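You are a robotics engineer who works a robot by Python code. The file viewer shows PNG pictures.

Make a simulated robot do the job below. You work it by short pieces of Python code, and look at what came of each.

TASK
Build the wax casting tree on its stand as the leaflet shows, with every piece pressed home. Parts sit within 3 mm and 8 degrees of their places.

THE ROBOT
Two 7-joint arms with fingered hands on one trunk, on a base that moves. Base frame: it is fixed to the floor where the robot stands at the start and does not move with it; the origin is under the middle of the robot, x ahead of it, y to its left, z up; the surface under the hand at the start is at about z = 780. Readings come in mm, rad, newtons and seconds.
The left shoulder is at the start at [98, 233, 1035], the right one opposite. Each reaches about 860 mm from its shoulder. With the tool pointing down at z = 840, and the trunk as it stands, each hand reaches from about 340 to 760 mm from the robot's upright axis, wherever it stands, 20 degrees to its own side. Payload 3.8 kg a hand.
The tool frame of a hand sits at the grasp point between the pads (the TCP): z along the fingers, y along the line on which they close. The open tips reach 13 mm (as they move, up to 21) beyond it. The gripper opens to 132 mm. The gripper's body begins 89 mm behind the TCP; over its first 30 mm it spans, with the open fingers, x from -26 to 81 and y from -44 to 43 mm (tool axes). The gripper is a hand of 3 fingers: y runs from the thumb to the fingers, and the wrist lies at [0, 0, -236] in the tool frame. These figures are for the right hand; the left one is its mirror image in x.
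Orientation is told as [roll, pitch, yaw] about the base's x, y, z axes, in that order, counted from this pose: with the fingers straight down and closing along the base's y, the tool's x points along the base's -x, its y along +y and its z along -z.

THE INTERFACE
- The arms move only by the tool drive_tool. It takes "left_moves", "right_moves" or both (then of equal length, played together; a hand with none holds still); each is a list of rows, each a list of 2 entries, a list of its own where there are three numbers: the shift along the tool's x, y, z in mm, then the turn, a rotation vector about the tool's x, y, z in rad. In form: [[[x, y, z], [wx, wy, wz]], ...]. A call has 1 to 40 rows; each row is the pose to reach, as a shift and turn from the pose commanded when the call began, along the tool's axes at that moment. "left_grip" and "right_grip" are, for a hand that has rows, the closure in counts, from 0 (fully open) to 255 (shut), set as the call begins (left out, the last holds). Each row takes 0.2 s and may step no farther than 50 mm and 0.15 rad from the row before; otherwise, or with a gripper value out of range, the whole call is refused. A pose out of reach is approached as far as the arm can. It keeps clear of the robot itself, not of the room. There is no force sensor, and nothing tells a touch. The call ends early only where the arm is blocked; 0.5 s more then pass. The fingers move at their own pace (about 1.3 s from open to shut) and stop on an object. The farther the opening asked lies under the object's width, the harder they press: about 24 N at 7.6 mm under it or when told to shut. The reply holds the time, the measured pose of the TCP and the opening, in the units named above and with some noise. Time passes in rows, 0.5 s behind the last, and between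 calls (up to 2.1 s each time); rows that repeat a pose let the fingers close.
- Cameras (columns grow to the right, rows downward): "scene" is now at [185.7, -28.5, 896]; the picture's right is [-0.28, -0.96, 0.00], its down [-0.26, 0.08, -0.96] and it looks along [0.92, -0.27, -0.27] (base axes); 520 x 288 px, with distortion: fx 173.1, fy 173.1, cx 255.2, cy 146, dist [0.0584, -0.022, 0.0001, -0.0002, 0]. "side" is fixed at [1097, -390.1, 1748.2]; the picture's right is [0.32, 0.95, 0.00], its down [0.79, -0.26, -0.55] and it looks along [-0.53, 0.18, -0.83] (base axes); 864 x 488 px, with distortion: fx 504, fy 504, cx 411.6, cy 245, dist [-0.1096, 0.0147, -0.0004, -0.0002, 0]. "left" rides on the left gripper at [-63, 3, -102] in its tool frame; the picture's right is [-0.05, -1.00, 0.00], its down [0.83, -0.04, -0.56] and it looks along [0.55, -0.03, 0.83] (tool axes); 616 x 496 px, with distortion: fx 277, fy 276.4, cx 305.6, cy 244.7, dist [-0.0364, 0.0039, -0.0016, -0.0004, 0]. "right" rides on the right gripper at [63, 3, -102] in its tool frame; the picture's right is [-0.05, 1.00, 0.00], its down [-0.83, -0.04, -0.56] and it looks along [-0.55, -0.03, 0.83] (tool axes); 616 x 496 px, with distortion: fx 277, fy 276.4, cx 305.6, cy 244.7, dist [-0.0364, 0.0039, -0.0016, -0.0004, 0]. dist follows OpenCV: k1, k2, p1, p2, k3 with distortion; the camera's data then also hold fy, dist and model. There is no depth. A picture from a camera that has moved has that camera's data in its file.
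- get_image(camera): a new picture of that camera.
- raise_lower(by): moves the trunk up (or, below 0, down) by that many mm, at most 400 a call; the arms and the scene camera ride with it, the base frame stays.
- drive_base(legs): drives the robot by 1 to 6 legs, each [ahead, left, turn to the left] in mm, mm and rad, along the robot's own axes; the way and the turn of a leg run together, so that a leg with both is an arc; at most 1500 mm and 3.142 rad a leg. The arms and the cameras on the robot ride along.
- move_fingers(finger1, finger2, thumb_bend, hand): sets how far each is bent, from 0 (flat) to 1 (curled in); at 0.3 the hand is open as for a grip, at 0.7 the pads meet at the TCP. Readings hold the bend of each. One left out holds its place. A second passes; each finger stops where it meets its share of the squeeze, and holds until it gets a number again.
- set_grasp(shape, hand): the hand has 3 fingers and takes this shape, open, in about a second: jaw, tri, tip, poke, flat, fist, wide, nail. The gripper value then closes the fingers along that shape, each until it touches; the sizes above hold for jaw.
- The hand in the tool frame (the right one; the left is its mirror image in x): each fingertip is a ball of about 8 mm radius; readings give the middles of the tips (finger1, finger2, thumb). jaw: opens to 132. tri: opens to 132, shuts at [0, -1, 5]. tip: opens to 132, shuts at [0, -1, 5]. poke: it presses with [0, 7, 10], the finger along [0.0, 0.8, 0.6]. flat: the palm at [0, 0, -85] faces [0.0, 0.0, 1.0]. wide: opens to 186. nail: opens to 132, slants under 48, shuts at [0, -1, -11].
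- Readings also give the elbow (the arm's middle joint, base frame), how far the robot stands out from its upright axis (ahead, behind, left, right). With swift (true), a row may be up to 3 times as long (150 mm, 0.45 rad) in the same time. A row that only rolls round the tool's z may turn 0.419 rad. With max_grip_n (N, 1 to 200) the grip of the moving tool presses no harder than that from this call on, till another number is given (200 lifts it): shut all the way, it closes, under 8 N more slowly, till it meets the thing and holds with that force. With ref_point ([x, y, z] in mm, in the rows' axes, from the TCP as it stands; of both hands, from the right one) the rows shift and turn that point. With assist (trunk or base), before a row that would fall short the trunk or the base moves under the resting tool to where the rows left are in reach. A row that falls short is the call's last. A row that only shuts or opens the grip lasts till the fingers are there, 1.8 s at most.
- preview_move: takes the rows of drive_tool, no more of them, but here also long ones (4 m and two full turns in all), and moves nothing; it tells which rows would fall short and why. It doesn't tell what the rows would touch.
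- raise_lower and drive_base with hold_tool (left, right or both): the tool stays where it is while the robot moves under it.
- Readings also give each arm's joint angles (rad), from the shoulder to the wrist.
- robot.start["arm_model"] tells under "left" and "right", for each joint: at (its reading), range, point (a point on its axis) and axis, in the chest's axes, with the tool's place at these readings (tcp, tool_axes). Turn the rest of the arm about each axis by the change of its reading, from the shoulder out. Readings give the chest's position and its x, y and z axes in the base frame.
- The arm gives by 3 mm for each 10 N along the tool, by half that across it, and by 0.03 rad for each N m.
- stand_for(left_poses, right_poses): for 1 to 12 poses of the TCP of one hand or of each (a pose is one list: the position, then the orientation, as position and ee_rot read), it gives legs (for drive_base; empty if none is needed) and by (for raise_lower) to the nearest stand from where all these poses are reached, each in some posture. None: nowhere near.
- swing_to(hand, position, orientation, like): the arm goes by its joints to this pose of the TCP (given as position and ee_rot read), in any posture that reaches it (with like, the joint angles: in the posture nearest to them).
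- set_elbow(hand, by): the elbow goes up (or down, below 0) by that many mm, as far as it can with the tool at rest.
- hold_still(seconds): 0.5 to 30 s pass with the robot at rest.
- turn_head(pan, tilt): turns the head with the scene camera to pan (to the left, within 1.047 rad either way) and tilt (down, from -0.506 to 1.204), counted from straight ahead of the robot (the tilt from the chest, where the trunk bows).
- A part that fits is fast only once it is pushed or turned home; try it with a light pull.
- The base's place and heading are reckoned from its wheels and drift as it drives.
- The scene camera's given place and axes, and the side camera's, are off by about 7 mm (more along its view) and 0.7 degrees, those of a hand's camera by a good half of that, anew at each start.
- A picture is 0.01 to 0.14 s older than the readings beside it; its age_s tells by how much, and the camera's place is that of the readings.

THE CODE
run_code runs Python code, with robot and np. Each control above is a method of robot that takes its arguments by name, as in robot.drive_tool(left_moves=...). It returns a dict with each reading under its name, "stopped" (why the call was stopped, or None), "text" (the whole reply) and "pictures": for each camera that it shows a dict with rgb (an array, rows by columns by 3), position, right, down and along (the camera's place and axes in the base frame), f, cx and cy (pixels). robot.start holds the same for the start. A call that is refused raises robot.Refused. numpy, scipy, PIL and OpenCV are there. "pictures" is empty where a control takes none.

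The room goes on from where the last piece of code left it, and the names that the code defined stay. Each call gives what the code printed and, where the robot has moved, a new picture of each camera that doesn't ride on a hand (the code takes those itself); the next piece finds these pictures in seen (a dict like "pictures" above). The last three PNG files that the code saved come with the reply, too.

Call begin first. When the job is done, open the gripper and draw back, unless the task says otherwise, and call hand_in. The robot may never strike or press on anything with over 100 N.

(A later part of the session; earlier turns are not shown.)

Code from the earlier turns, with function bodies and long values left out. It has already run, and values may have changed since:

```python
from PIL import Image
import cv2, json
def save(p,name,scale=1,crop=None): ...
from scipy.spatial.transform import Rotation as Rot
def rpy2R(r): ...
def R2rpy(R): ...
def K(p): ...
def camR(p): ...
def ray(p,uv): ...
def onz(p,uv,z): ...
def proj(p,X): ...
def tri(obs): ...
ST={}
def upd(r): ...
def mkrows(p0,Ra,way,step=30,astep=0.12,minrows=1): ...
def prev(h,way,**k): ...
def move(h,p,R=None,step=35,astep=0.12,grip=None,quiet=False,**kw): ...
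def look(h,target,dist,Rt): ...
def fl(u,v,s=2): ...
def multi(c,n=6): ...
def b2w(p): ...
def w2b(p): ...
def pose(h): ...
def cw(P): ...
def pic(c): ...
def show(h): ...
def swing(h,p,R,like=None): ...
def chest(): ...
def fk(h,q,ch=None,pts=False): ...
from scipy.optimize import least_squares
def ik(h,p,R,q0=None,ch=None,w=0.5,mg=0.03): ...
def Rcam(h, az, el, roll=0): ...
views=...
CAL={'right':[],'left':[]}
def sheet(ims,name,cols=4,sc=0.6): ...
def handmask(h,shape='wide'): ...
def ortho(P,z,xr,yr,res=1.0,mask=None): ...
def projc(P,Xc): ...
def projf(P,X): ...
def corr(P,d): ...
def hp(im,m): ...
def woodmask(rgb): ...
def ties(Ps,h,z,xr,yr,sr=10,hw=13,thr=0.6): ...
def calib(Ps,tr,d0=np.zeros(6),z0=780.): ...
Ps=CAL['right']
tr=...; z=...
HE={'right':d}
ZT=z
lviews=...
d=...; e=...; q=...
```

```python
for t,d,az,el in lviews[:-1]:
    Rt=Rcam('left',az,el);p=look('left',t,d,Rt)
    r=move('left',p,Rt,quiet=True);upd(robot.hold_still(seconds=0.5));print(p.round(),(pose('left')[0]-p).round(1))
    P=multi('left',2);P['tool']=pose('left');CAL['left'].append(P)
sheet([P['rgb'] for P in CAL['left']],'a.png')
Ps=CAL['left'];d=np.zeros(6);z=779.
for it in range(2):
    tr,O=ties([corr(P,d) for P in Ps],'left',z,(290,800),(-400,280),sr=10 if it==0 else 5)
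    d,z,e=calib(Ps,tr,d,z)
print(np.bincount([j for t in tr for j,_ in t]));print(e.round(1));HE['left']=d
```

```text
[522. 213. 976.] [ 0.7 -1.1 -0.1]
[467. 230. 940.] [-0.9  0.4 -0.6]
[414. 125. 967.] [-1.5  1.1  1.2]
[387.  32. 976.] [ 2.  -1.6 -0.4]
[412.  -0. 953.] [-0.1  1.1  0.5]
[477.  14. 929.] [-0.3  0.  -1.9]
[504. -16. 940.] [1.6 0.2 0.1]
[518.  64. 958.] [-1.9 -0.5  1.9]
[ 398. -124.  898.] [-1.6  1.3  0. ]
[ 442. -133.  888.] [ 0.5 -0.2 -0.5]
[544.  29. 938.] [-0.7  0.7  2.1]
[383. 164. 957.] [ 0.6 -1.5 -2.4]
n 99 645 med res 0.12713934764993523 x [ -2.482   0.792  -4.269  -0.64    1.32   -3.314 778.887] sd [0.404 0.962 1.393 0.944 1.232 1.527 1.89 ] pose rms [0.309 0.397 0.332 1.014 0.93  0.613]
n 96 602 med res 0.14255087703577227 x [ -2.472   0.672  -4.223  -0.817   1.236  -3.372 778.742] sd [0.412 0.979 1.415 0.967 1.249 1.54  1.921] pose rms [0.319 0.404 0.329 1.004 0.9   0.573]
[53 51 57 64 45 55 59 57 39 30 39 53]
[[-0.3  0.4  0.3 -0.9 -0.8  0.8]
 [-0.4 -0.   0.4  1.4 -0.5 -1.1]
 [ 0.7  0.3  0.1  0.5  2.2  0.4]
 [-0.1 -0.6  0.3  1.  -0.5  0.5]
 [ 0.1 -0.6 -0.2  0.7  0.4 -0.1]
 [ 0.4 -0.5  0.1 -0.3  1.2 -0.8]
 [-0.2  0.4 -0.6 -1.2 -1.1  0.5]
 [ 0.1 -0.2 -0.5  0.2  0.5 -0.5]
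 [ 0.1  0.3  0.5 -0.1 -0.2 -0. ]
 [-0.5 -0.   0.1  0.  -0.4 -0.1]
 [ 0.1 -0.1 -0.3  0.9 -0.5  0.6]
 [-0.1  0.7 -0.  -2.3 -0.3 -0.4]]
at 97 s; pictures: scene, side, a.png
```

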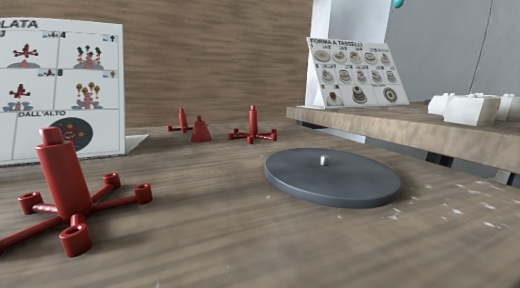

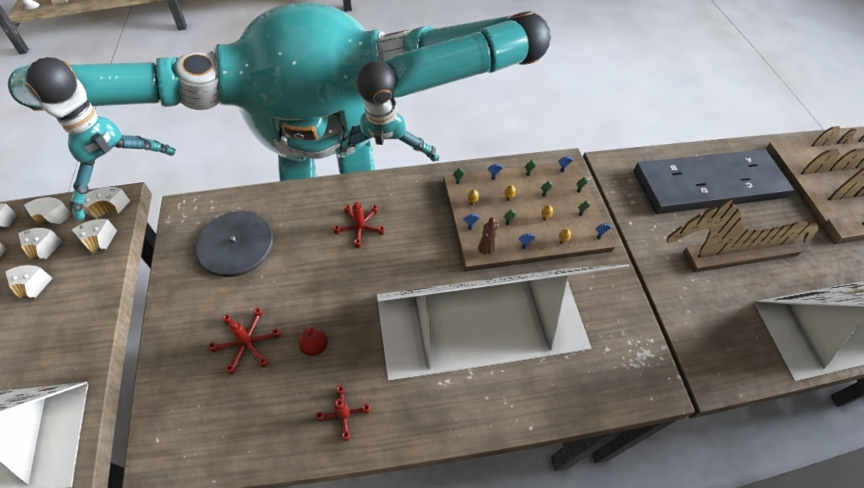

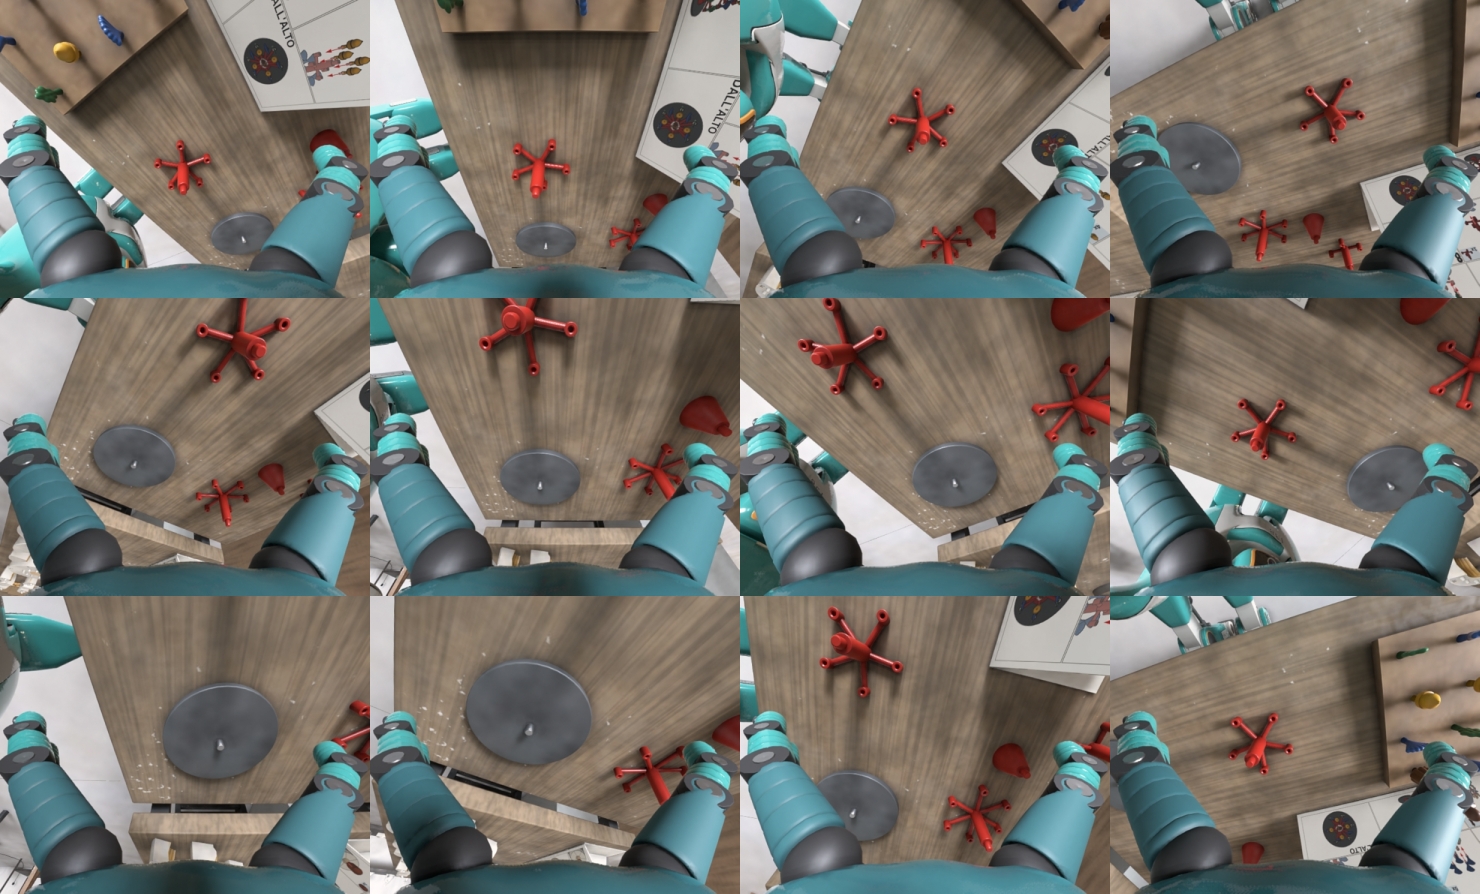

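```python
HE['scene']=np.zeros(6);HE['side']=np.zeros(6)
def rawpic(c): return cw(robot.get_image(camera=c)['pictures'][c])
def pic(c):
    P=corr(rawpic(c),HE[c]);P['cam']=c
    if c in('left','right'):P['tool']=pose(c)
    return P
V=[corr(P,HE['right']) for P in CAL['right']]+[corr(P,HE['left']) for P in CAL['left']]
def zoom(P,X,half=40,ppm=5,hv=None,up=(0,0,1)):
    X=np.array(X,float);a=X-P['position'];D=np.linalg.norm(a);a/=D;r=np.cross(a,up);r/=np.linalg.norm(r);dn=np.cross(a,r)
    hv=hv or half;w=int(2*half*ppm);h=int(2*hv*ppm);U,Vv=np.meshgrid((np.arange(w)-w/2)/ppm,(np.arange(h)-h/2)/ppm)
    uv,_=projf(P,X+U[...,None]*r+Vv[...,None]*dn);uv=uv.astype(np.float32)
    im=cv2.remap(P['rgb'],uv[...,0],uv[...,1],cv2.INTER_CUBIC)
    return dict(rgb=im,position=P['position'],right=r,down=dn,along=a,f=D*ppm,fy=D*ppm,cx=w/2,cy=h/2,dist=np.zeros(5),ppm=ppm,X=X)
def circ(c,r,n=48,ax=None):
    t=np.linspace(0,2*np.pi,n+1);C=np.stack([np.cos(t),np.sin(t),0*t],1)*r
    if ax is not None:C=C@ax.T
    return np.array(c,float)+C
def draw(Z,curves,col=(0,255,255),im=None):
    im=Z['rgb'].copy() if im is None else im
    for c in curves:
        uv,_=projf(Z,np.atleast_2d(c))
        if len(uv)==1:cv2.drawMarker(im,tuple(int(x) for x in uv[0].round()),col,cv2.MARKER_CROSS,9,1)
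        else:cv2.polylines(im,[(uv*16).round().astype(np.int32)],False,col,1,cv2.LINE_AA,4)
    return im
def lab(im,s):
    im=im.copy();cv2.putText(im,str(s),(3,14),cv2.FONT_HERSHEY_SIMPLEX,0.5,(255,255,0),1);return im
def redness(rgb):
    a=rgb.astype(np.float32);return (a[...,0]-1.0*a[...,1])/(a[...,0]+a[...,1]+10)
ZS=[zoom(V[i],[443,-212,800],20,10) for i in(9,10,11,12,22,23,13,1)]
sheet([lab(z['rgb'],i) for i,z in enumerate(ZS)],'a.png',4,1)
Z5=[zoom(V[i],[453,84,820],75,3.3) for i in(14,15,16,20,21,24)]
sheet([lab(z['rgb'],i) for i,z in enumerate(Z5)],'b.png',3,1)
```

```text
at 97 s; pictures: a.png, b.png
```

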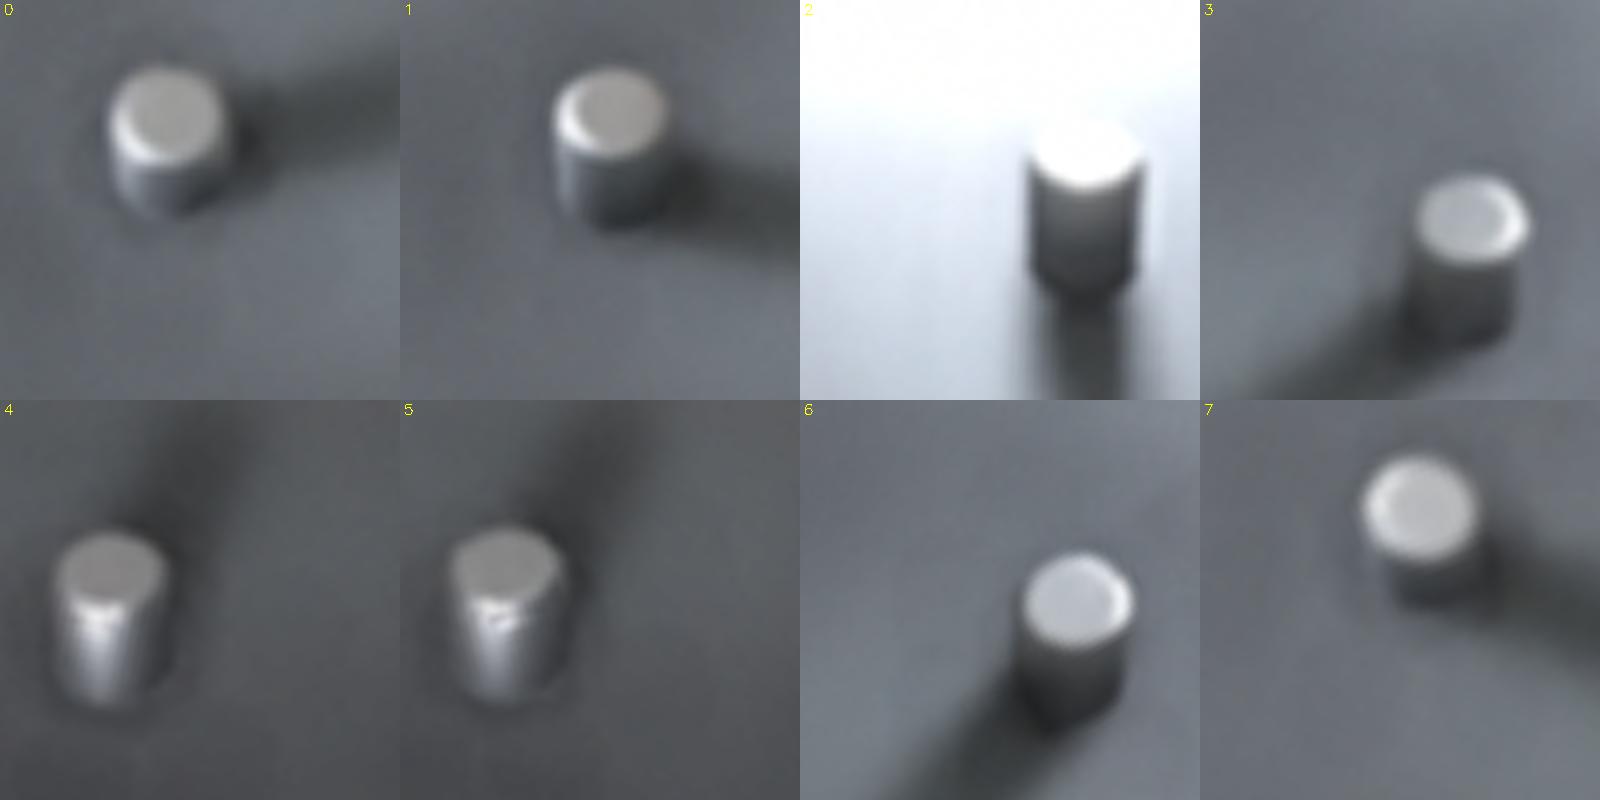

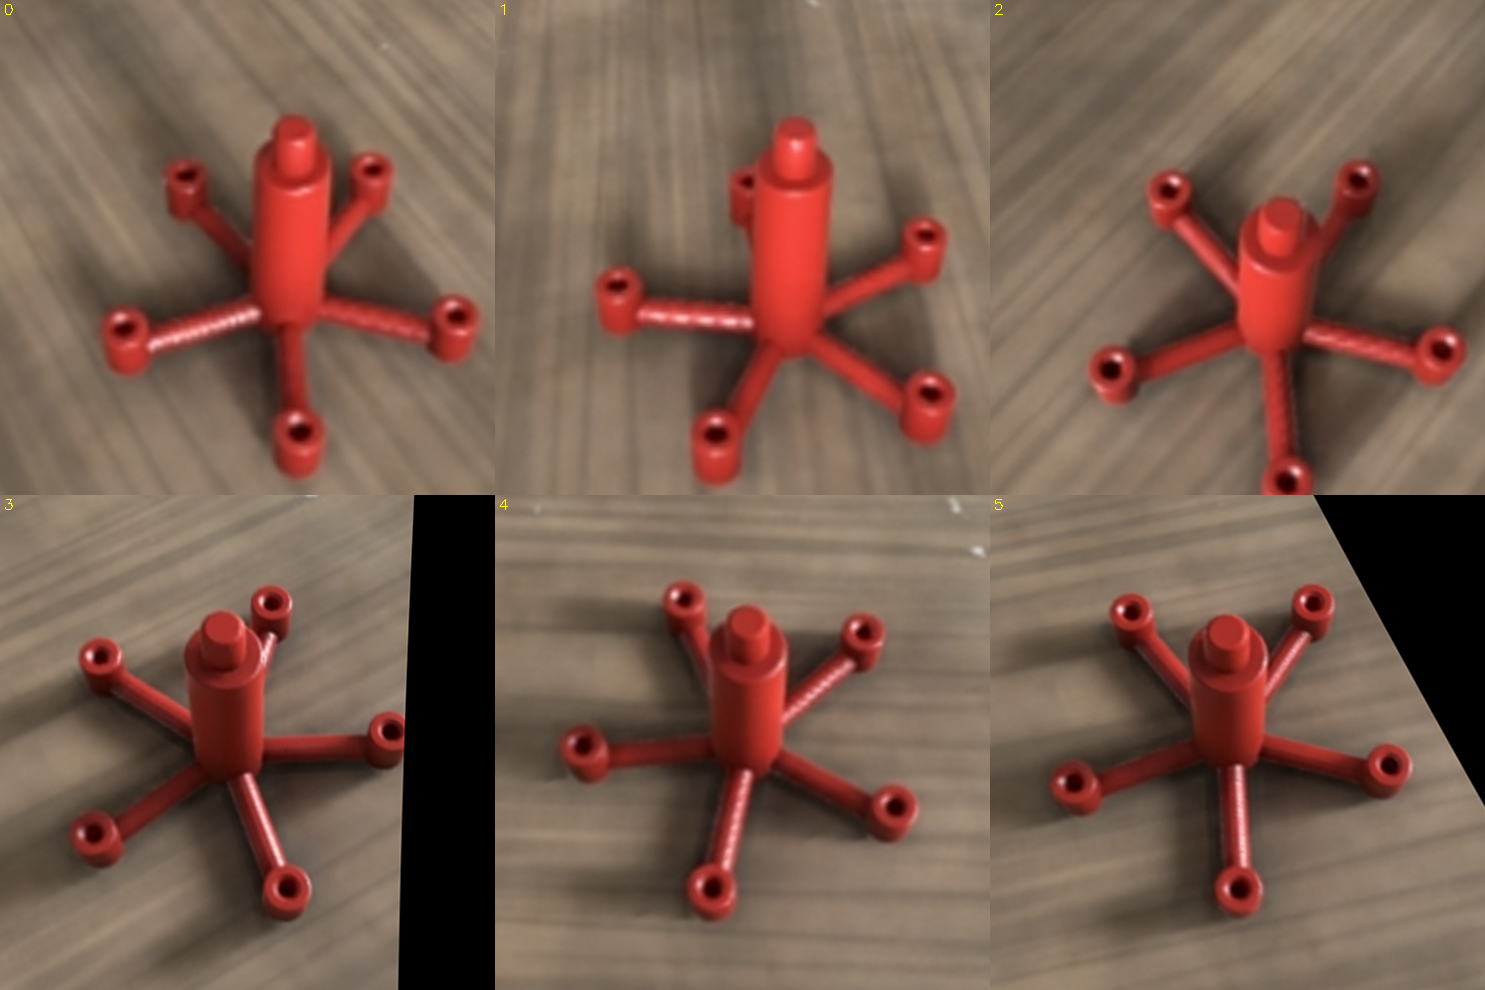

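```python
def T(Zs,pts,cols):
    h,w=Zs[0]['rgb'].shape[:2];ob=[]
    for u,v in pts:
        k=int(v//h)*cols+int(u//w);ob.append((Zs[k],(u%w,v%h)))
    X,r=tri(ob);print(X.round(1),'res',r.round(1));return X
pin=T(ZS,[(170,113),(613,108),(1473,217),(110,568),(508,562),(1078,597),(1420,507)],4)
T(ZS,[(170,165),(612,180),(1085,262),(1462,305),(112,668),(510,660),(1069,682),(1430,560)],4)
T(Z5,[(294,128),(796,130),(1281,213),(222,627),(747,621),(1225,631)],3)
for Z,pts in zip(Z5,[[(187,174),(372,169),(124,327),(301,431),(456,316)],[(619,285),(717,433),(931,393),(925,235)],[(1169,190),(1359,180),(1111,369),(1443,350)]]):
    h,w=Z['rgb'].shape[:2]
    print([onz(Z,(u%w,v%h),ZT+15)[:2].round(1) for u,v in pts])
T(Z5,[(301,431),(931,393),(1443,350),(287,888),(712,888),(1074,783)],3)
Z6=[zoom(V[i],[710,-174,815],90,2.7) for i in(4,5,6,7,13,18)]
sheet([lab(z['rgb'],i) for i,z in enumerate(Z6)],'a.png',3,1)
ZC=[zoom(V[i],[727,-31,810],45,4.4) for i in(3,4,5,6,7,13,19,24)]
sheet([lab(z['rgb'],i) for i,z in enumerate(ZC)],'b.png',4,1)
```

```text
[ 451.5 -210.7  804.2] res [0.9 0.8 0.4 0.6 0.6 1.4 0.2]
[ 451.7 -210.9  789.4] res [0.6 0.6 0.7 0.6 1.3 0.9 0.9 1.1]
[438.3  84.1 866.1] res [0.4 0.3 0.2 0.5 0.6 0.4]
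[array([446.9,  28.9]), array([388.9,  58.1]), array([492.9,  75.6]), array([462.3, 133.8]), array([398.5, 122.7])]
[array([493. ,  74.4]), array([462.7, 132.3]), array([398.4, 121.5]), array([389.2,  56.9])]
[array([492.3,  75.6]), array([446.5,  28.9]), array([462.1, 133.5]), array([388.2,  57.9])]
[428.   61.3 704.9] res [33.1 51.1 50.8 56.7 43.2 44.3]
at 97 s; pictures: a.png, b.png
```

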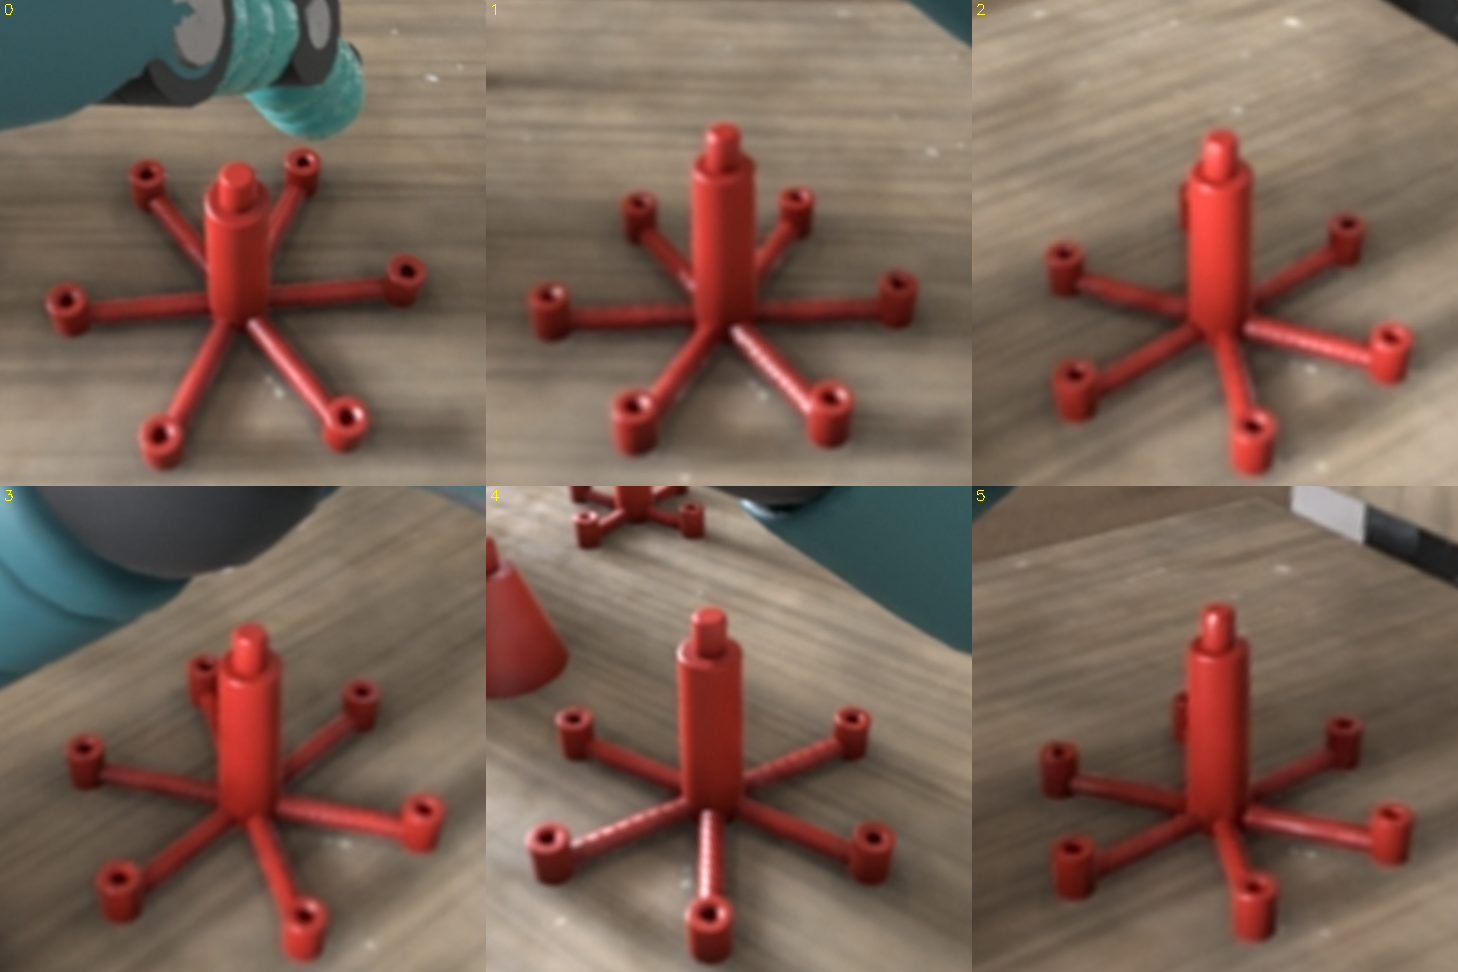

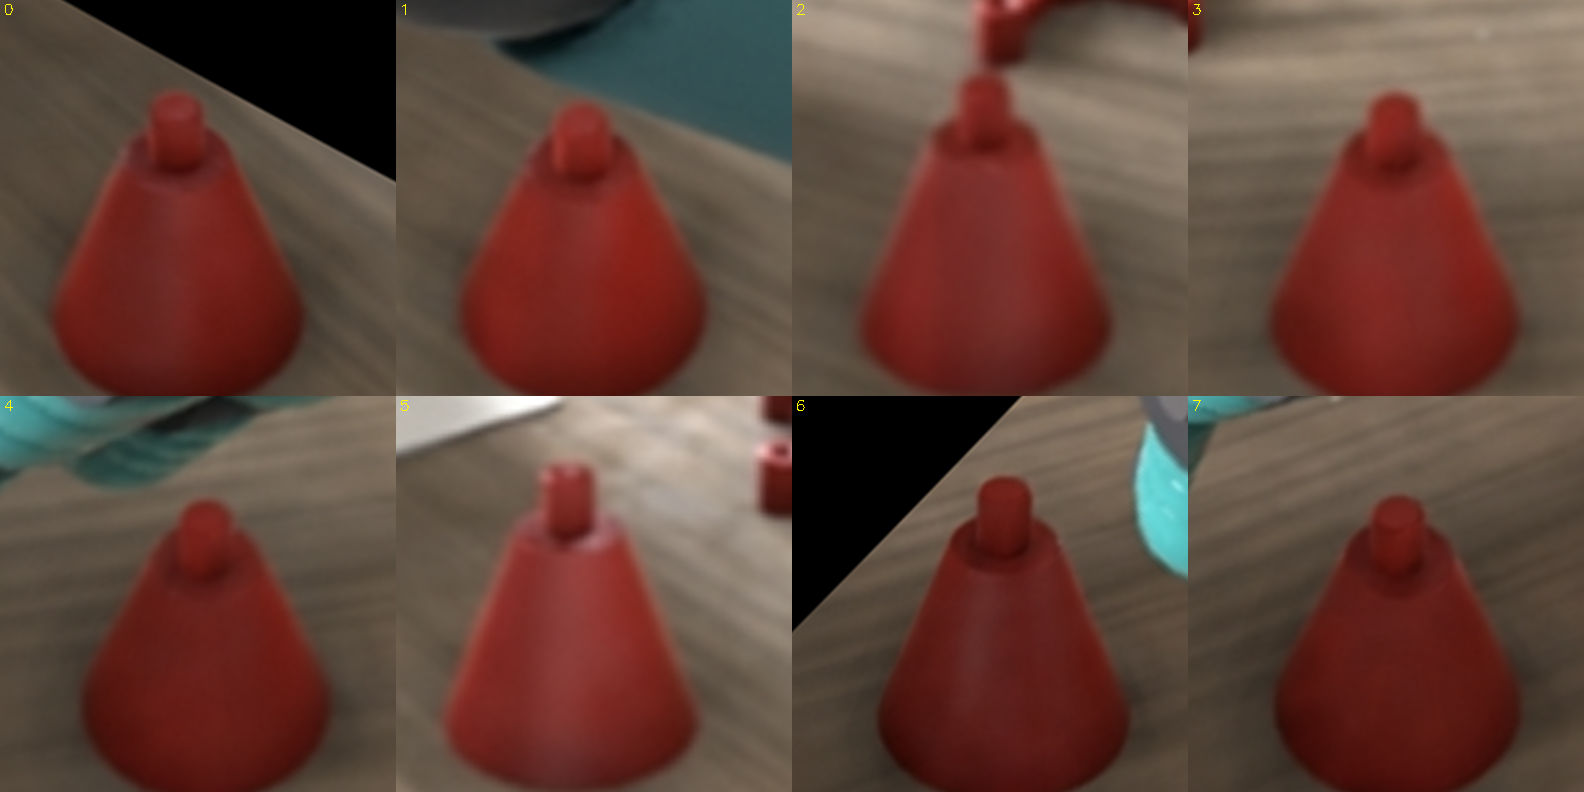

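```python
def Rv(tx,ty,yaw=0): return Rot.from_rotvec([-ty,tx,0]).as_matrix()@Rot.from_euler('z',yaw).as_matrix()   # axis leans toward +x by tx, +y by ty
def rev(prof,c=(0,0,0)):
    return [np.r_[circ((c[0],c[1],c[2]+z0),r0,24),circ((c[0],c[1],c[2]+z1),r1,24)] for (r0,z0,r1,z1) in prof]
def rod(a,b,r):
    a=np.array(a,float);b=np.array(b,float);d=(b-a)/np.linalg.norm(b-a);u=np.cross(d,[0,0,1]);u/=np.linalg.norm(u);ax=np.array([u,np.cross(d,u),d]).T
    return np.r_[circ(a,r,12,ax),circ(b,r,12,ax)]
def place(parts,p,R): return [x@R.T+p for x in parts]
def sil(Z,parts,ss=3):
    h,w=Z['rgb'].shape[:2];m=np.zeros((h*ss,w*ss),np.uint8);Rc=camR(Z)
    for x in parts:
        uv=projc(Z,(x-Z['position'])@Rc);uv=((uv+0.5)*ss-0.5)*16
        cv2.fillConvexPoly(m,cv2.convexHull(uv.round().astype(np.int32)),255,cv2.LINE_8,4)
    return cv2.resize(m,(w,h),interpolation=cv2.INTER_AREA).astype(np.float32)/255
def cmask(rgb,col):
    a=rgb.astype(np.float32);r,g,b=a[...,0],a[...,1],a[...,2]
    if col=='red': s=((r-g)/(r+g+10)-0.16)/0.22
    if col=='green': s=np.minimum(((g-r)/(r+g+10)+0.02)/0.16,((g-b)/(g+b+10)-0.02)/0.06)
    if col=='blue': s=((b-g)/(b+g+10)-0.06)/0.16
    if col=='yellow': s=np.minimum(((g-b)/(g+b+10)-0.18)/0.2,((r-g)/(r+g+10)+0.02)/0.04)
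    return np.clip(s,0,1)
def fit(Zs,Ms,fun,x0,steps,Ws=None,prior=None,it=(2.5,1.2,0.6),verbose=True):
    x=np.array(x0,float);steps=np.array(steps,float);fr=np.nonzero(steps)[0];xp=x.copy()
    for bl in it:
        Mb=[cv2.GaussianBlur(M,(0,0),bl*Z['ppm']) for Z,M in zip(Zs,Ms)]
        def f(x):
            parts=fun(x);o=[]
            for k,Z in enumerate(Zs):
                r=cv2.GaussianBlur(sil(Z,parts),(0,0),np.hypot(bl,0.3)*Z['ppm'])-Mb[k]
                if Ws is not None and Ws[k] is not None:r=r*Ws[k]
                o.append(r[::2,::2].ravel()/Z['ppm']*2)
            if prior is not None:o.append(((x-xp)/np.array(prior,float))*0.15)
            return np.concatenate(o)
        for k in range(4):
            r=f(x);J=[]
            for i in fr:
                e=np.zeros(len(x));e[i]=steps[i];J.append((f(x+e)-f(x-e))/2)
            J=np.array(J).T;w=1/(1+(r*Zs[0]['ppm']/2/0.35)**2);dx=-np.linalg.solve((J.T*w)@J+1e-4*np.eye(len(fr)),(J.T*w)@r)
            x[fr]+=np.clip(dx,-12,12)*steps[fr]
            if np.abs(dx).max()<0.15:break
    if verbose:print('fit',x.round(3),'cost',round(float((f(x)**2).sum()/len(Zs)),2))
    return x
def outl(Z,parts,col=(0,255,255),im=None):
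    im=Z['rgb'].copy() if im is None else im
    m=(sil(Z,parts)>0.5).astype(np.uint8);e=m-cv2.erode(m,np.ones((3,3)),borderValue=1);im[e>0]=col;return im
def conem(rb=29,rt=11.5,h=55,rp=5.7,hp=14): return rev([(rb,0,rt,h),(rp,h,rp,h+hp-1),(rp,h+hp-1,rp-1,h+hp)])
ZC=[zoom(V[i],[727,-31,810],50,2.5) for i in(3,4,6,7,19,24)]
fc=lambda x:place(conem(*x[2:]),[x[0],x[1],ZT],np.eye(3))
xc=fit(ZC,[cmask(z['rgb'],'red') for z in ZC],fc,[727,-31,29,11.5,55,5.7,14],[.4]*7)
def tierm(n,ra,rc=11,h=73,rp=5.7,hp=14,rs=7,hs=15,za=6,rr=3.5):
    P=rev([(rc,0,rc,h),(rp,h,rp,h+hp-1),(rp,h+hp-1,rp-1,h+hp)])
    for k in range(n):
        c=np.array([np.cos(2*np.pi*k/n),np.sin(2*np.pi*k/n),0])*ra
        P+=rev([(rs,0,rs,hs)],c)+[rod((0,0,za),c+[0,0,za],rr)]
    return P
Z5=[zoom(V[i],[438,84,815],80,2) for i in(14,15,16,17,21,24,8)]
f5=lambda x:place(tierm(5,*x[3:]),[x[0],x[1],ZT],Rv(0,0,x[2]))
x5=fit(Z5,[cmask(z['rgb'],'red') for z in Z5],f5,[438,84,-0.155,55,11,73,5.7,14,7,15,6,3.5],[.4,.4,.008]+[.4]*9,it=(1.5,0.6))
print([onz(Z6[0],uv,ZT+15).round(1) for uv in[(66,300),(407,271)]])
sheet([outl(z,fc(xc)) for z in ZC]+[outl(z,f5(x5)) for z in Z5],'a.png',5,1)
```

```text
fit [720.855 -31.805  29.965  11.123  49.746   5.54   13.326] cost 42.9
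fit [438.31   84.025  -0.146  54.794  12.214  69.633   6.074  17.31    7.387  17.262   4.381   4.734] cost 153.92
[array([ 696.2, -106.4,  793.6]), array([ 712.1, -238.2,  793.6])]
at 97 s; pictures: a.png
```

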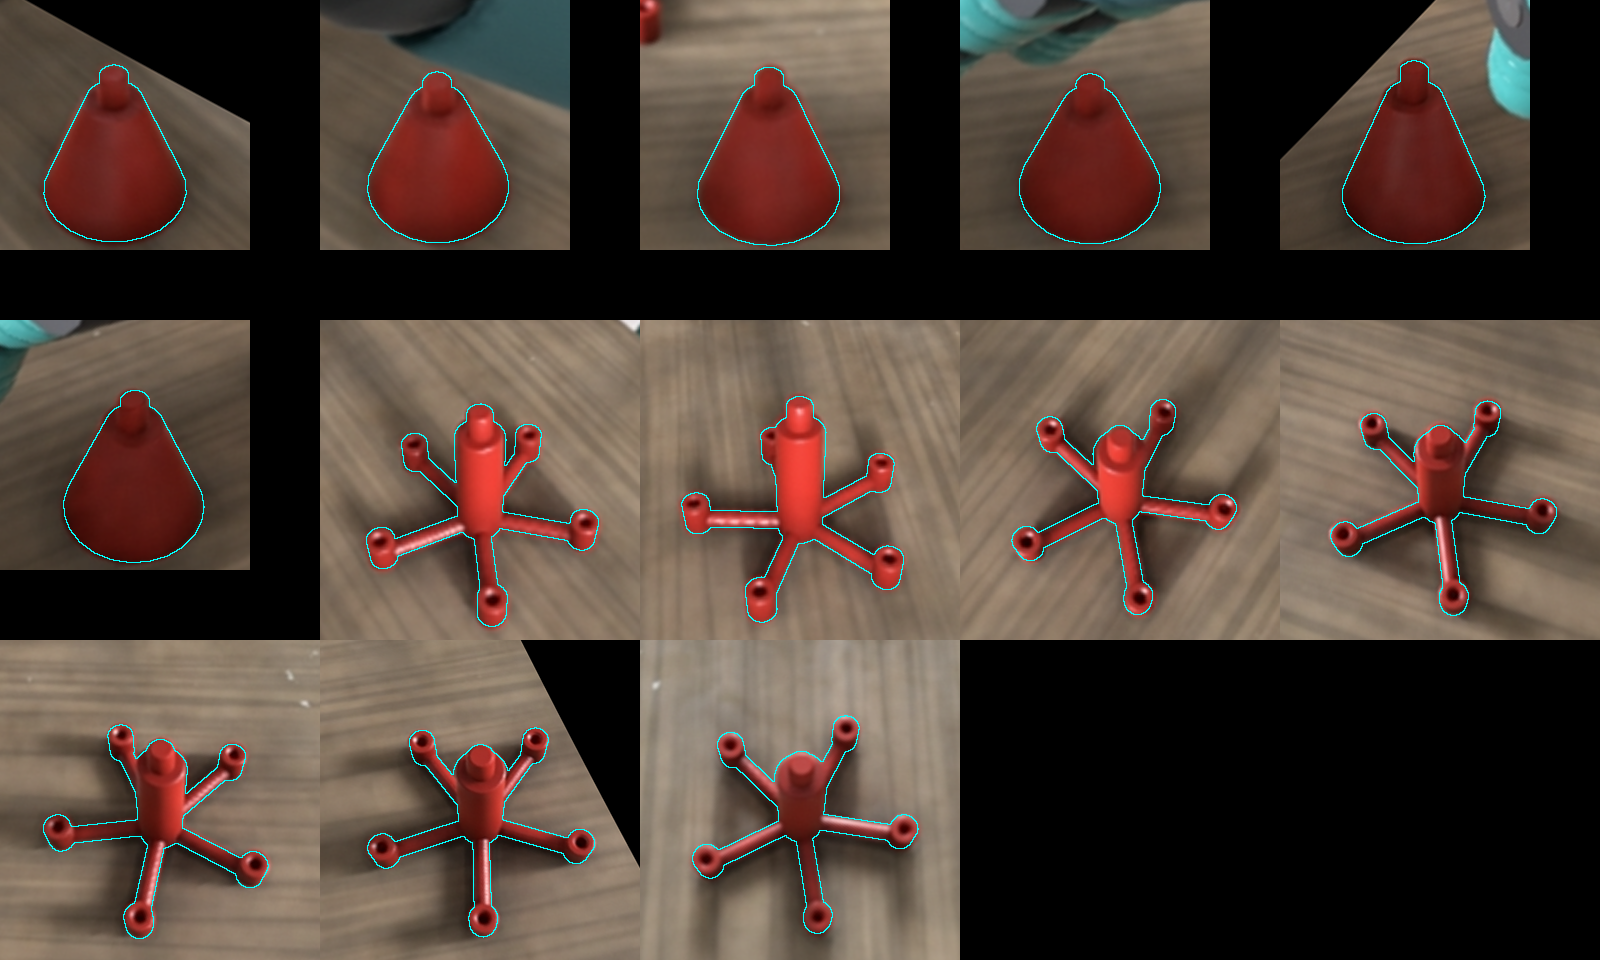

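```python
CMD={h:pose(h) for h in('left','right')}
def dev(h):
    p,R=pose(h);return p-CMD[h][0],Rot.from_matrix(R@CMD[h][1].T).as_rotvec()
def blend(h,al):
    dp,dr=dev(h);CMD[h]=(CMD[h][0]+al*dp,Rot.from_rotvec(al*dr).as_matrix()@CMD[h][1])
def go(h,p=None,R=None,d=None,way=None,step=35,astep=0.12,grip=None,al=0.3,quiet=False,extra=0,**kw):
    p0,Ra=CMD[h]
    if way is None:
        way=[((p0+np.array(d,float)) if d is not None else (p0 if p is None else np.array(p,float)),Ra if R is None else R)]
    way=[(np.array(a,float),b) for a,b in way]
    rows=mkrows(p0,Ra,way,step,astep);rows+=[rows[-1]]*extra
    ab=[(p0+Ra@np.array(s),Ra@Rot.from_rotvec(w).as_matrix()) for s,w in rows];ok=True
    for i in range(0,len(ab),40):
        p0,Ra=CMD[h];ch=ab[i:i+40]
        a={h+'_moves':[[(Ra.T@(x-p0)).tolist(),Rot.from_matrix(Ra.T@y).as_rotvec().tolist()] for x,y in ch]};a.update(kw)
        if grip is not None:a[h+'_grip']=int(grip)
        r=upd(robot.drive_tool(**a));CMD[h]=ch[-1]
        ex=[l for l in r['text'].split('\n') if l.split(':')[0] not in robot.start and l.strip()]
        if ex:print('NOTE',ex)
        dp,dr=dev(h)
        if r['stopped'] or (al>0 and(np.linalg.norm(dp)>6 or np.linalg.norm(dr)>0.03)):
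            print('!!! short/stopped',h,dp.round(1),dr);CMD[h]=pose(h);ok=False;break
    if not quiet:print(h[0],'cmd',CMD[h][0].round(1),'dev',dp.round(1),(dr*1000).round(),'open',ST[h+'_opening'],'q',np.array(ST[h+'_joint angles']).round(2))
    if ok and al>0:blend(h,al)
    if not ok:raise RuntimeError('move fell short')
    return r
def Rdown(yaw): return rpy2R([0,0,yaw])
def view(h,t,d,az,el,roll=0,**k):
    Rt=Rcam(h,az,el,roll);return go(h,look(h,t,d,Rt),Rt,**k)
upd(robot.set_grasp(shape='jaw',hand='right'))
go('right',[480,-200,960],Rdown(1.57))
view('left',[480,-200,985],240,-1.57,0.15)
ims=[]
for sh,g in(('jaw',200),('jaw',240),('tri',200),('tri',240),('tip',200),('tip',240),('nail',200),('nail',240)):
    if ST['right_shape']!=sh:upd(robot.set_grasp(shape=sh,hand='right'))
    go('right',grip=g,quiet=True);upd(robot.hold_still(seconds=0.5));print(sh,g,ST['right_opening'],ST['right_fingertips'],ST['right_bend'])
    ims.append(lab(zoom(pic('left'),[480,-200,1000],65,3)['rgb'],sh+str(g)))
sheet(ims,'a.png',4,1)
```

```text
NOTE ["right joints allow a turn about the tool's z of: [4.887, -1.222]"]
r cmd [ 480. -200.  960.] dev [ 0.5 -1.4 -0.2] [-6. -3. -2.] open 132.3 q [ 2.09  1.34 -0.94  2.1   1.98 -1.85 -1.8 ]
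NOTE ["left joints allow a turn about the tool's z of: [4.538, -2.269]"]
l cmd [475.7 -80.8 999.7] dev [-0.1  1.1  1.7] [-7.  2.  3.] open 185.3 q [ 2.28  1.16 -1.28  2.11 -1.11  0.78  1.45]
NOTE ["right joints allow a turn about the tool's z of: [4.887, -1.222]"]
jaw 200 28.4 [[11.5, 22.5, 5.3], [-12.3, 22.3, 5.5], [-0.3, -23.2, 4.2]] [0.61, 0.61, 0.61]
NOTE ["right joints allow a turn about the tool's z of: [4.887, -1.222]"]
jaw 240 6.4 [[12.5, 11.7, 5.4], [-12.0, 12.4, 5.0], [-0.4, -13.3, 4.5]] [0.68, 0.68, 0.68]
NOTE ["right joints allow a turn about the tool's z of: [4.887, -1.222]"]
tri 200 28.9 [[11.8, 22.7, 4.9], [-11.7, 22.1, 5.2], [0.4, -23.3, 4.6]] [0.62, 0.62, 0.61]
NOTE ["right joints allow a turn about the tool's z of: [4.887, -1.222]"]
tri 240 8.1 [[11.3, 11.9, 4.6], [-11.7, 12.3, 5.5], [-0.2, -12.7, 4.7]] [0.68, 0.68, 0.68]
NOTE ["right joints allow a turn about the tool's z of: [4.887, -1.222]"]
tip 200 26.6 [[11.7, 22.3, 5.3], [-12.1, 21.5, 5.0], [0.2, -22.4, 5.4]] [0.62, 0.62, 0.62]
NOTE ["right joints allow a turn about the tool's z of: [4.887, -1.222]"]
tip 240 8.6 [[11.4, 11.9, 5.1], [-12.2, 11.8, 4.8], [0.0, -13.7, 3.4]] [0.68, 0.68, 0.67]
NOTE ["right joints allow a turn about the tool's z of: [4.887, -1.222]"]
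nail 200 28.9 [[12.6, 21.6, -11.2], [-12.8, 22.3, -11.2], [0.7, -22.9, -11.5]] [0.66, 0.66, 0.5]
NOTE ["right joints allow a turn about the tool's z of: [4.887, -1.222]"]
nail 240 7.6 [[12.5, 12.3, -11.3], [-11.4, 12.2, -11.2], [0.4, -12.9, -12.1]] [0.73, 0.73, 0.89]
at 125 s; pictures: scene, side, a.png
```

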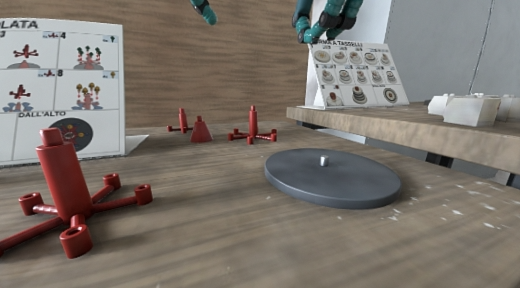

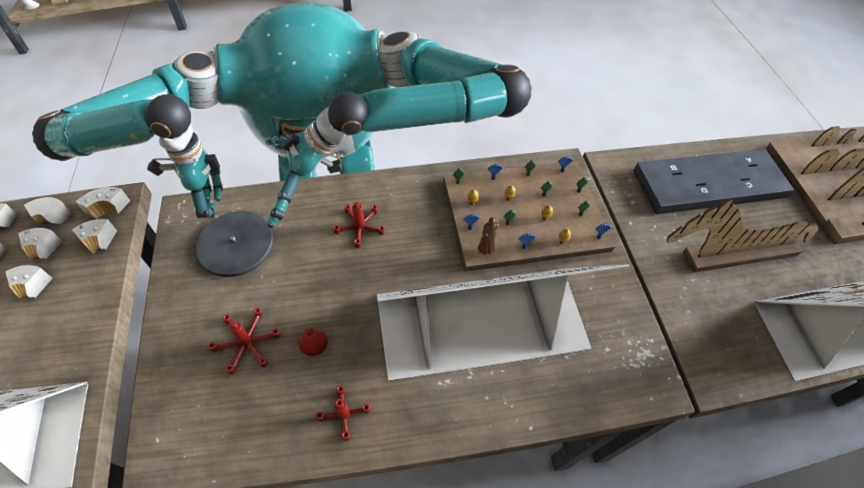

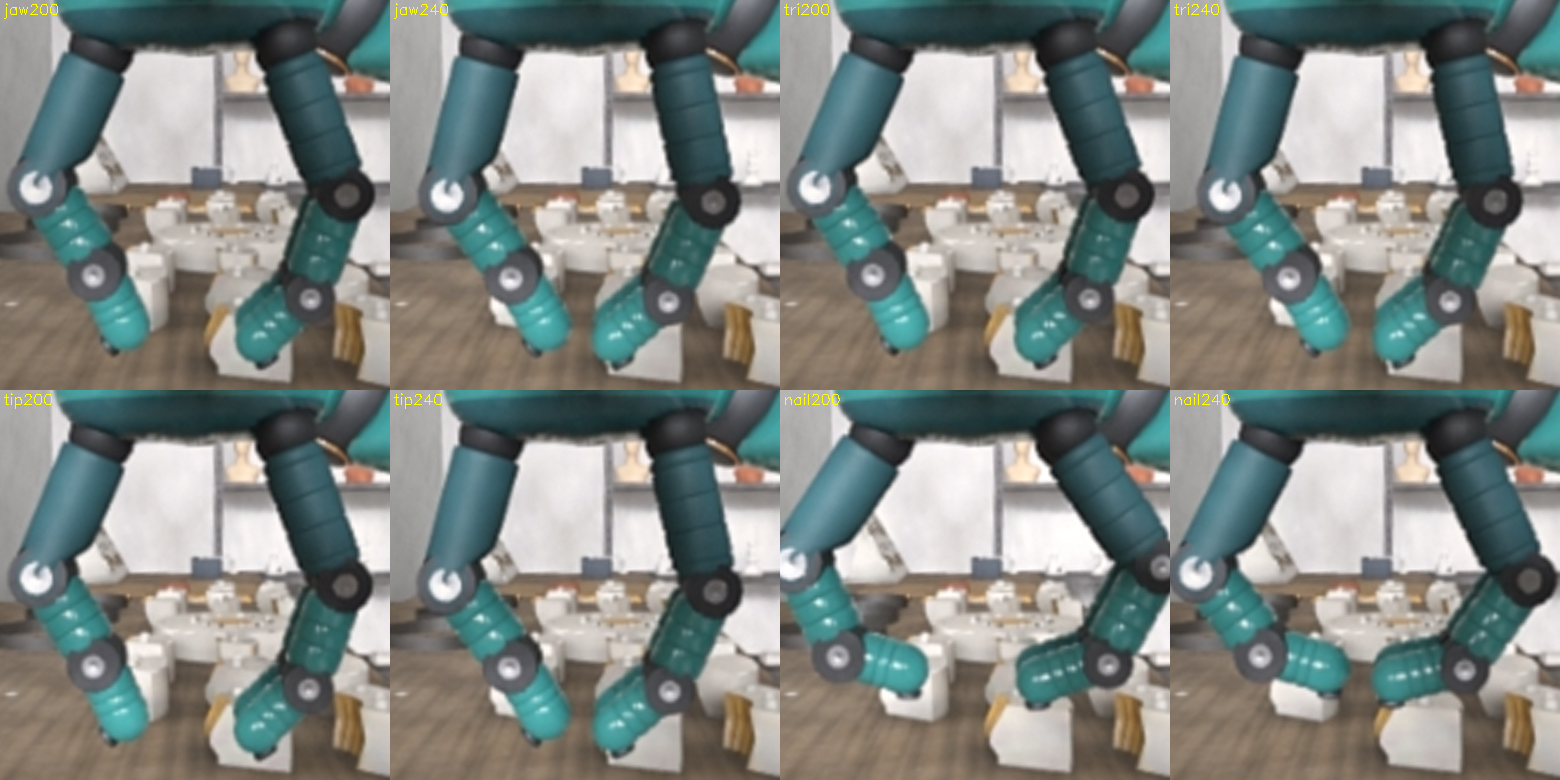

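```python
_rs=dict(robot.start)
def go(h,p=None,R=None,d=None,way=None,step=35,astep=0.12,grip=None,al=0.3,quiet=False,extra=0,**kw):
    p0,Ra=CMD[h]
    if way is None:
        way=[((p0+np.array(d,float)) if d is not None else (p0 if p is None else np.array(p,float)),Ra if R is None else R)]
    way=[(np.array(a,float),b) for a,b in way]
    rows=mkrows(p0,Ra,way,step,astep);rows+=[rows[-1]]*extra
    ab=[(p0+Ra@np.array(s),Ra@Rot.from_rotvec(w).as_matrix()) for s,w in rows];ok=True
    for i in range(0,len(ab),40):
        p0,Ra=CMD[h];ch=ab[i:i+40]
        a={h+'_moves':[[(Ra.T@(x-p0)).tolist(),Rot.from_matrix(Ra.T@y).as_rotvec().tolist()] for x,y in ch]};a.update(kw)
        if grip is not None:a[h+'_grip']=int(grip)
        r=upd(robot.drive_tool(**a));CMD[h]=ch[-1]
        ex=[l for l in r['text'].split('\n') if l.split(':')[0] not in robot.start and l.strip() and 'allow a turn' not in l]
        if ex:print('NOTE',ex)
        dp,dr=dev(h)
        if r['stopped'] or (al>0 and(np.linalg.norm(dp)>6 or np.linalg.norm(dr)>0.035)):
            print('!!! short/stopped',h,dp.round(1),dr);CMD[h]=pose(h);ok=False;break
    if not quiet:print(h[0],'cmd',CMD[h][0].round(1),'dev',dp.round(1),(dr*1000).round(),'open',ST[h+'_opening'],'q',np.array(ST[h+'_joint angles']).round(2))
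    if ok and al>0:blend(h,al)
    if not ok:raise RuntimeError('move fell short')
    return r
def G(op): return int(round(np.clip(255*(1-op/132.),0,255)))
go('left',d=[-20,200,20])
upd(robot.set_grasp(shape='jaw',hand='right'))
go('right',[620,-120,940],Rdown(0.6),grip=G(60))
go('right',[721,-33,900],Rdown(0.0))
P1=pic('right')
go('right',[721,-33,860],Rdown(0.0))
P2=pic('right')
ZC=[zoom(P,[721,-32,805],45,4) for P in(P1,P2)]
x=fit(ZC,[cmask(z['rgb'],'red') for z in ZC],fc,xc,[.3,.3,0,0,0,0,0])
sheet([outl(z,fc(x)) for z in ZC]+[P2['rgb']],'a.png',3,1)
```

```text
l cmd [ 455.6  119.6 1020.2] dev [-1.5  1.1  0.3] [-5.  1.  4.] open 185.4 q [ 2.01  1.81 -1.06  2.2  -0.61  1.05  0.84]
r cmd [ 620. -120.  940.] dev [1.3 0.4 0.8] [-4.  1.  8.] open 59.9 q [ 2.22  0.95 -1.23  1.49  1.79 -1.78 -1.1 ]
r cmd [721. -33. 900.] dev [-0.2  0.1  0. ] [ 3. -3. -2.] open 59.9 q [ 2.27  0.45 -1.31  0.67  1.66 -1.72 -0.85]
r cmd [721. -33. 860.] dev [-0.9  2.7  2.1] [ 3. -5.  0.] open 59.9 q [ 2.2   0.46 -1.31  0.74  1.62 -1.66 -0.82]
fit [720.971 -32.681  29.965  11.123  49.746   5.54   13.326] cost 20.39
at 133 s; pictures: scene, side, a.png
```

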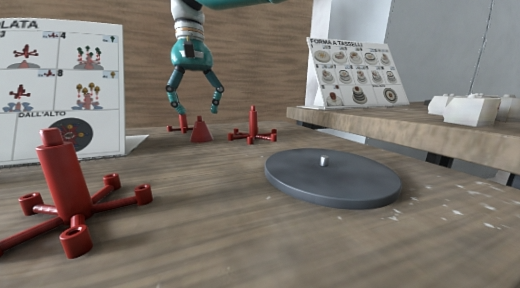

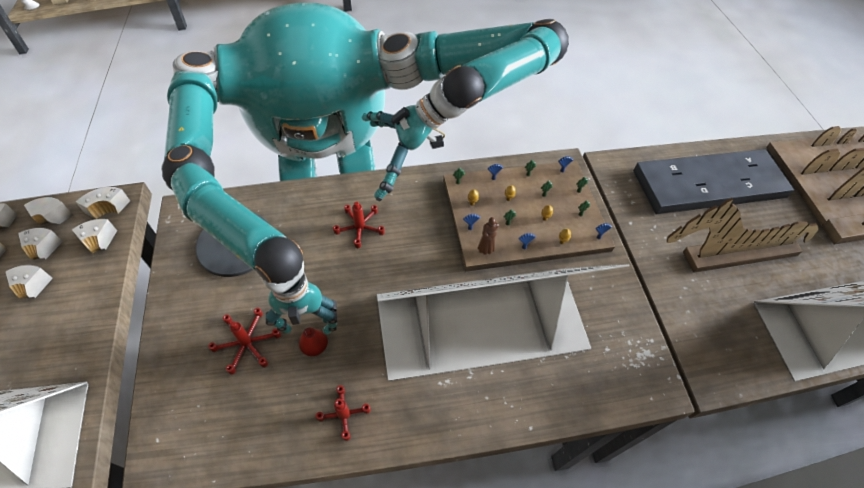

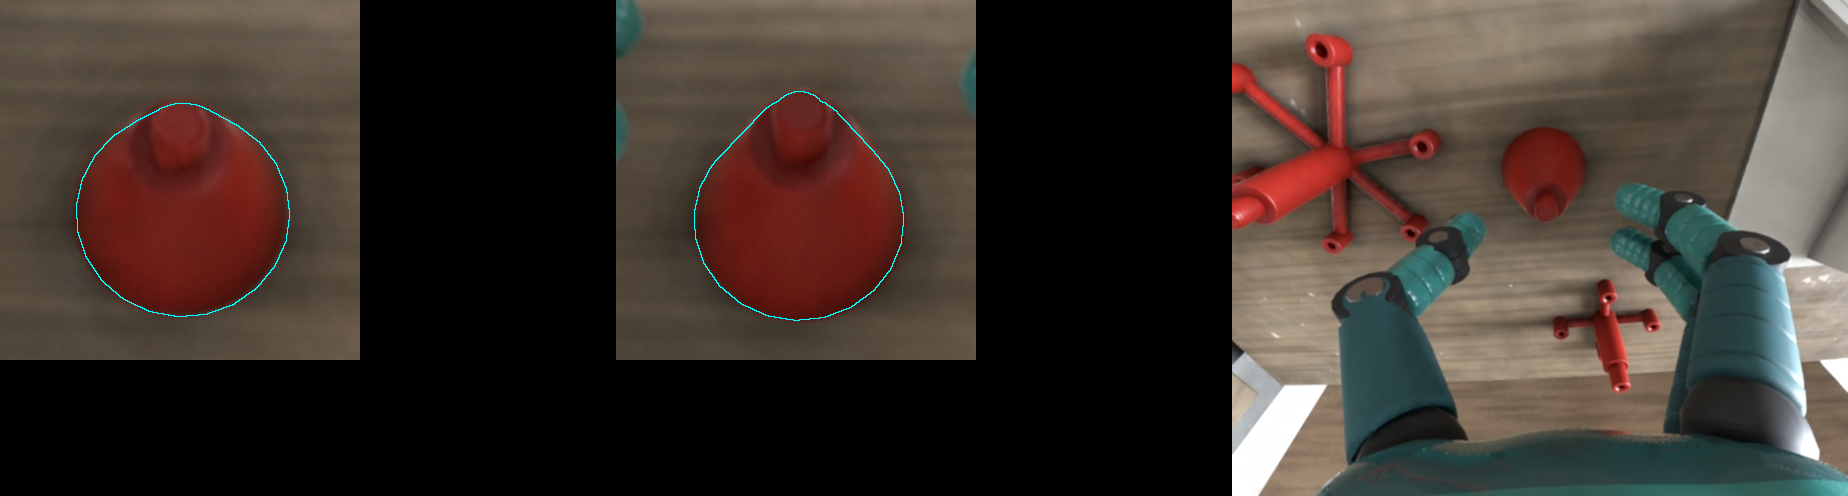

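```python
def fine(h,p,R=None,tol=1.0,n=3):
    for i in range(n):
        pm,Rm=pose(h);e=np.array(p)-pm;er=Rot.from_matrix(R@Rm.T).as_rotvec() if R is not None else np.zeros(3)
        if np.linalg.norm(e)<tol and np.linalg.norm(er)<0.008:break
        go(h,CMD[h][0]+0.8*e,Rot.from_rotvec(er*0.6).as_matrix()@CMD[h][1],al=0,quiet=True)
    pm,Rm=pose(h);print(' fine',h[0],pm.round(1),'err',(pm-p).round(1),R2rpy(Rm))
tp=np.array([720.9,-33.6,824])
go('right',tp,Rdown(0),step=12,grip=G(48));fine('right',tp,Rdown(0))
go('right',grip=255,max_grip_n=16,al=0);print(ST['right_fingertips'])
P3=pic('right')
go('right',d=[0,0,30],step=8,al=0);print(ST['right_fingertips'])
P4=pic('right')
sheet([P3['rgb'],P4['rgb']],'a.png',2,1.3)
```

```text
r cmd [720.9 -33.6 824. ] dev [-0.4  1.  -0.4] [ 3. -3.  0.] open 46.8 q [ 2.13  0.47 -1.34  0.78  1.62 -1.59 -0.8 ]
 fine r [721.9 -33.6 824. ] err [1. 0. 0.] [ 0.003 -0.001  0.002]
r cmd [722.6 -33.5 822.7] dev [-0.5 -0.4  1.1] [2. 2. 4.] open 25.9 q [ 2.13  0.46 -1.34  0.76  1.62 -1.59 -0.81]
[[11.6, 22.6, 5.0], [-12.0, 20.8, 5.4], [0.4, -20.9, 4.9]]
r cmd [722.6 -33.5 852.7] dev [-2.3 -0.7  0. ] [2. 2. 4.] open 25.2 q [ 2.17  0.47 -1.32  0.75  1.63 -1.64 -0.82]
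[[12.0, 20.8, 4.8], [-12.2, 20.4, 5.4], [0.7, -19.3, 4.0]]
at 138 s; pictures: scene, side, a.png
```

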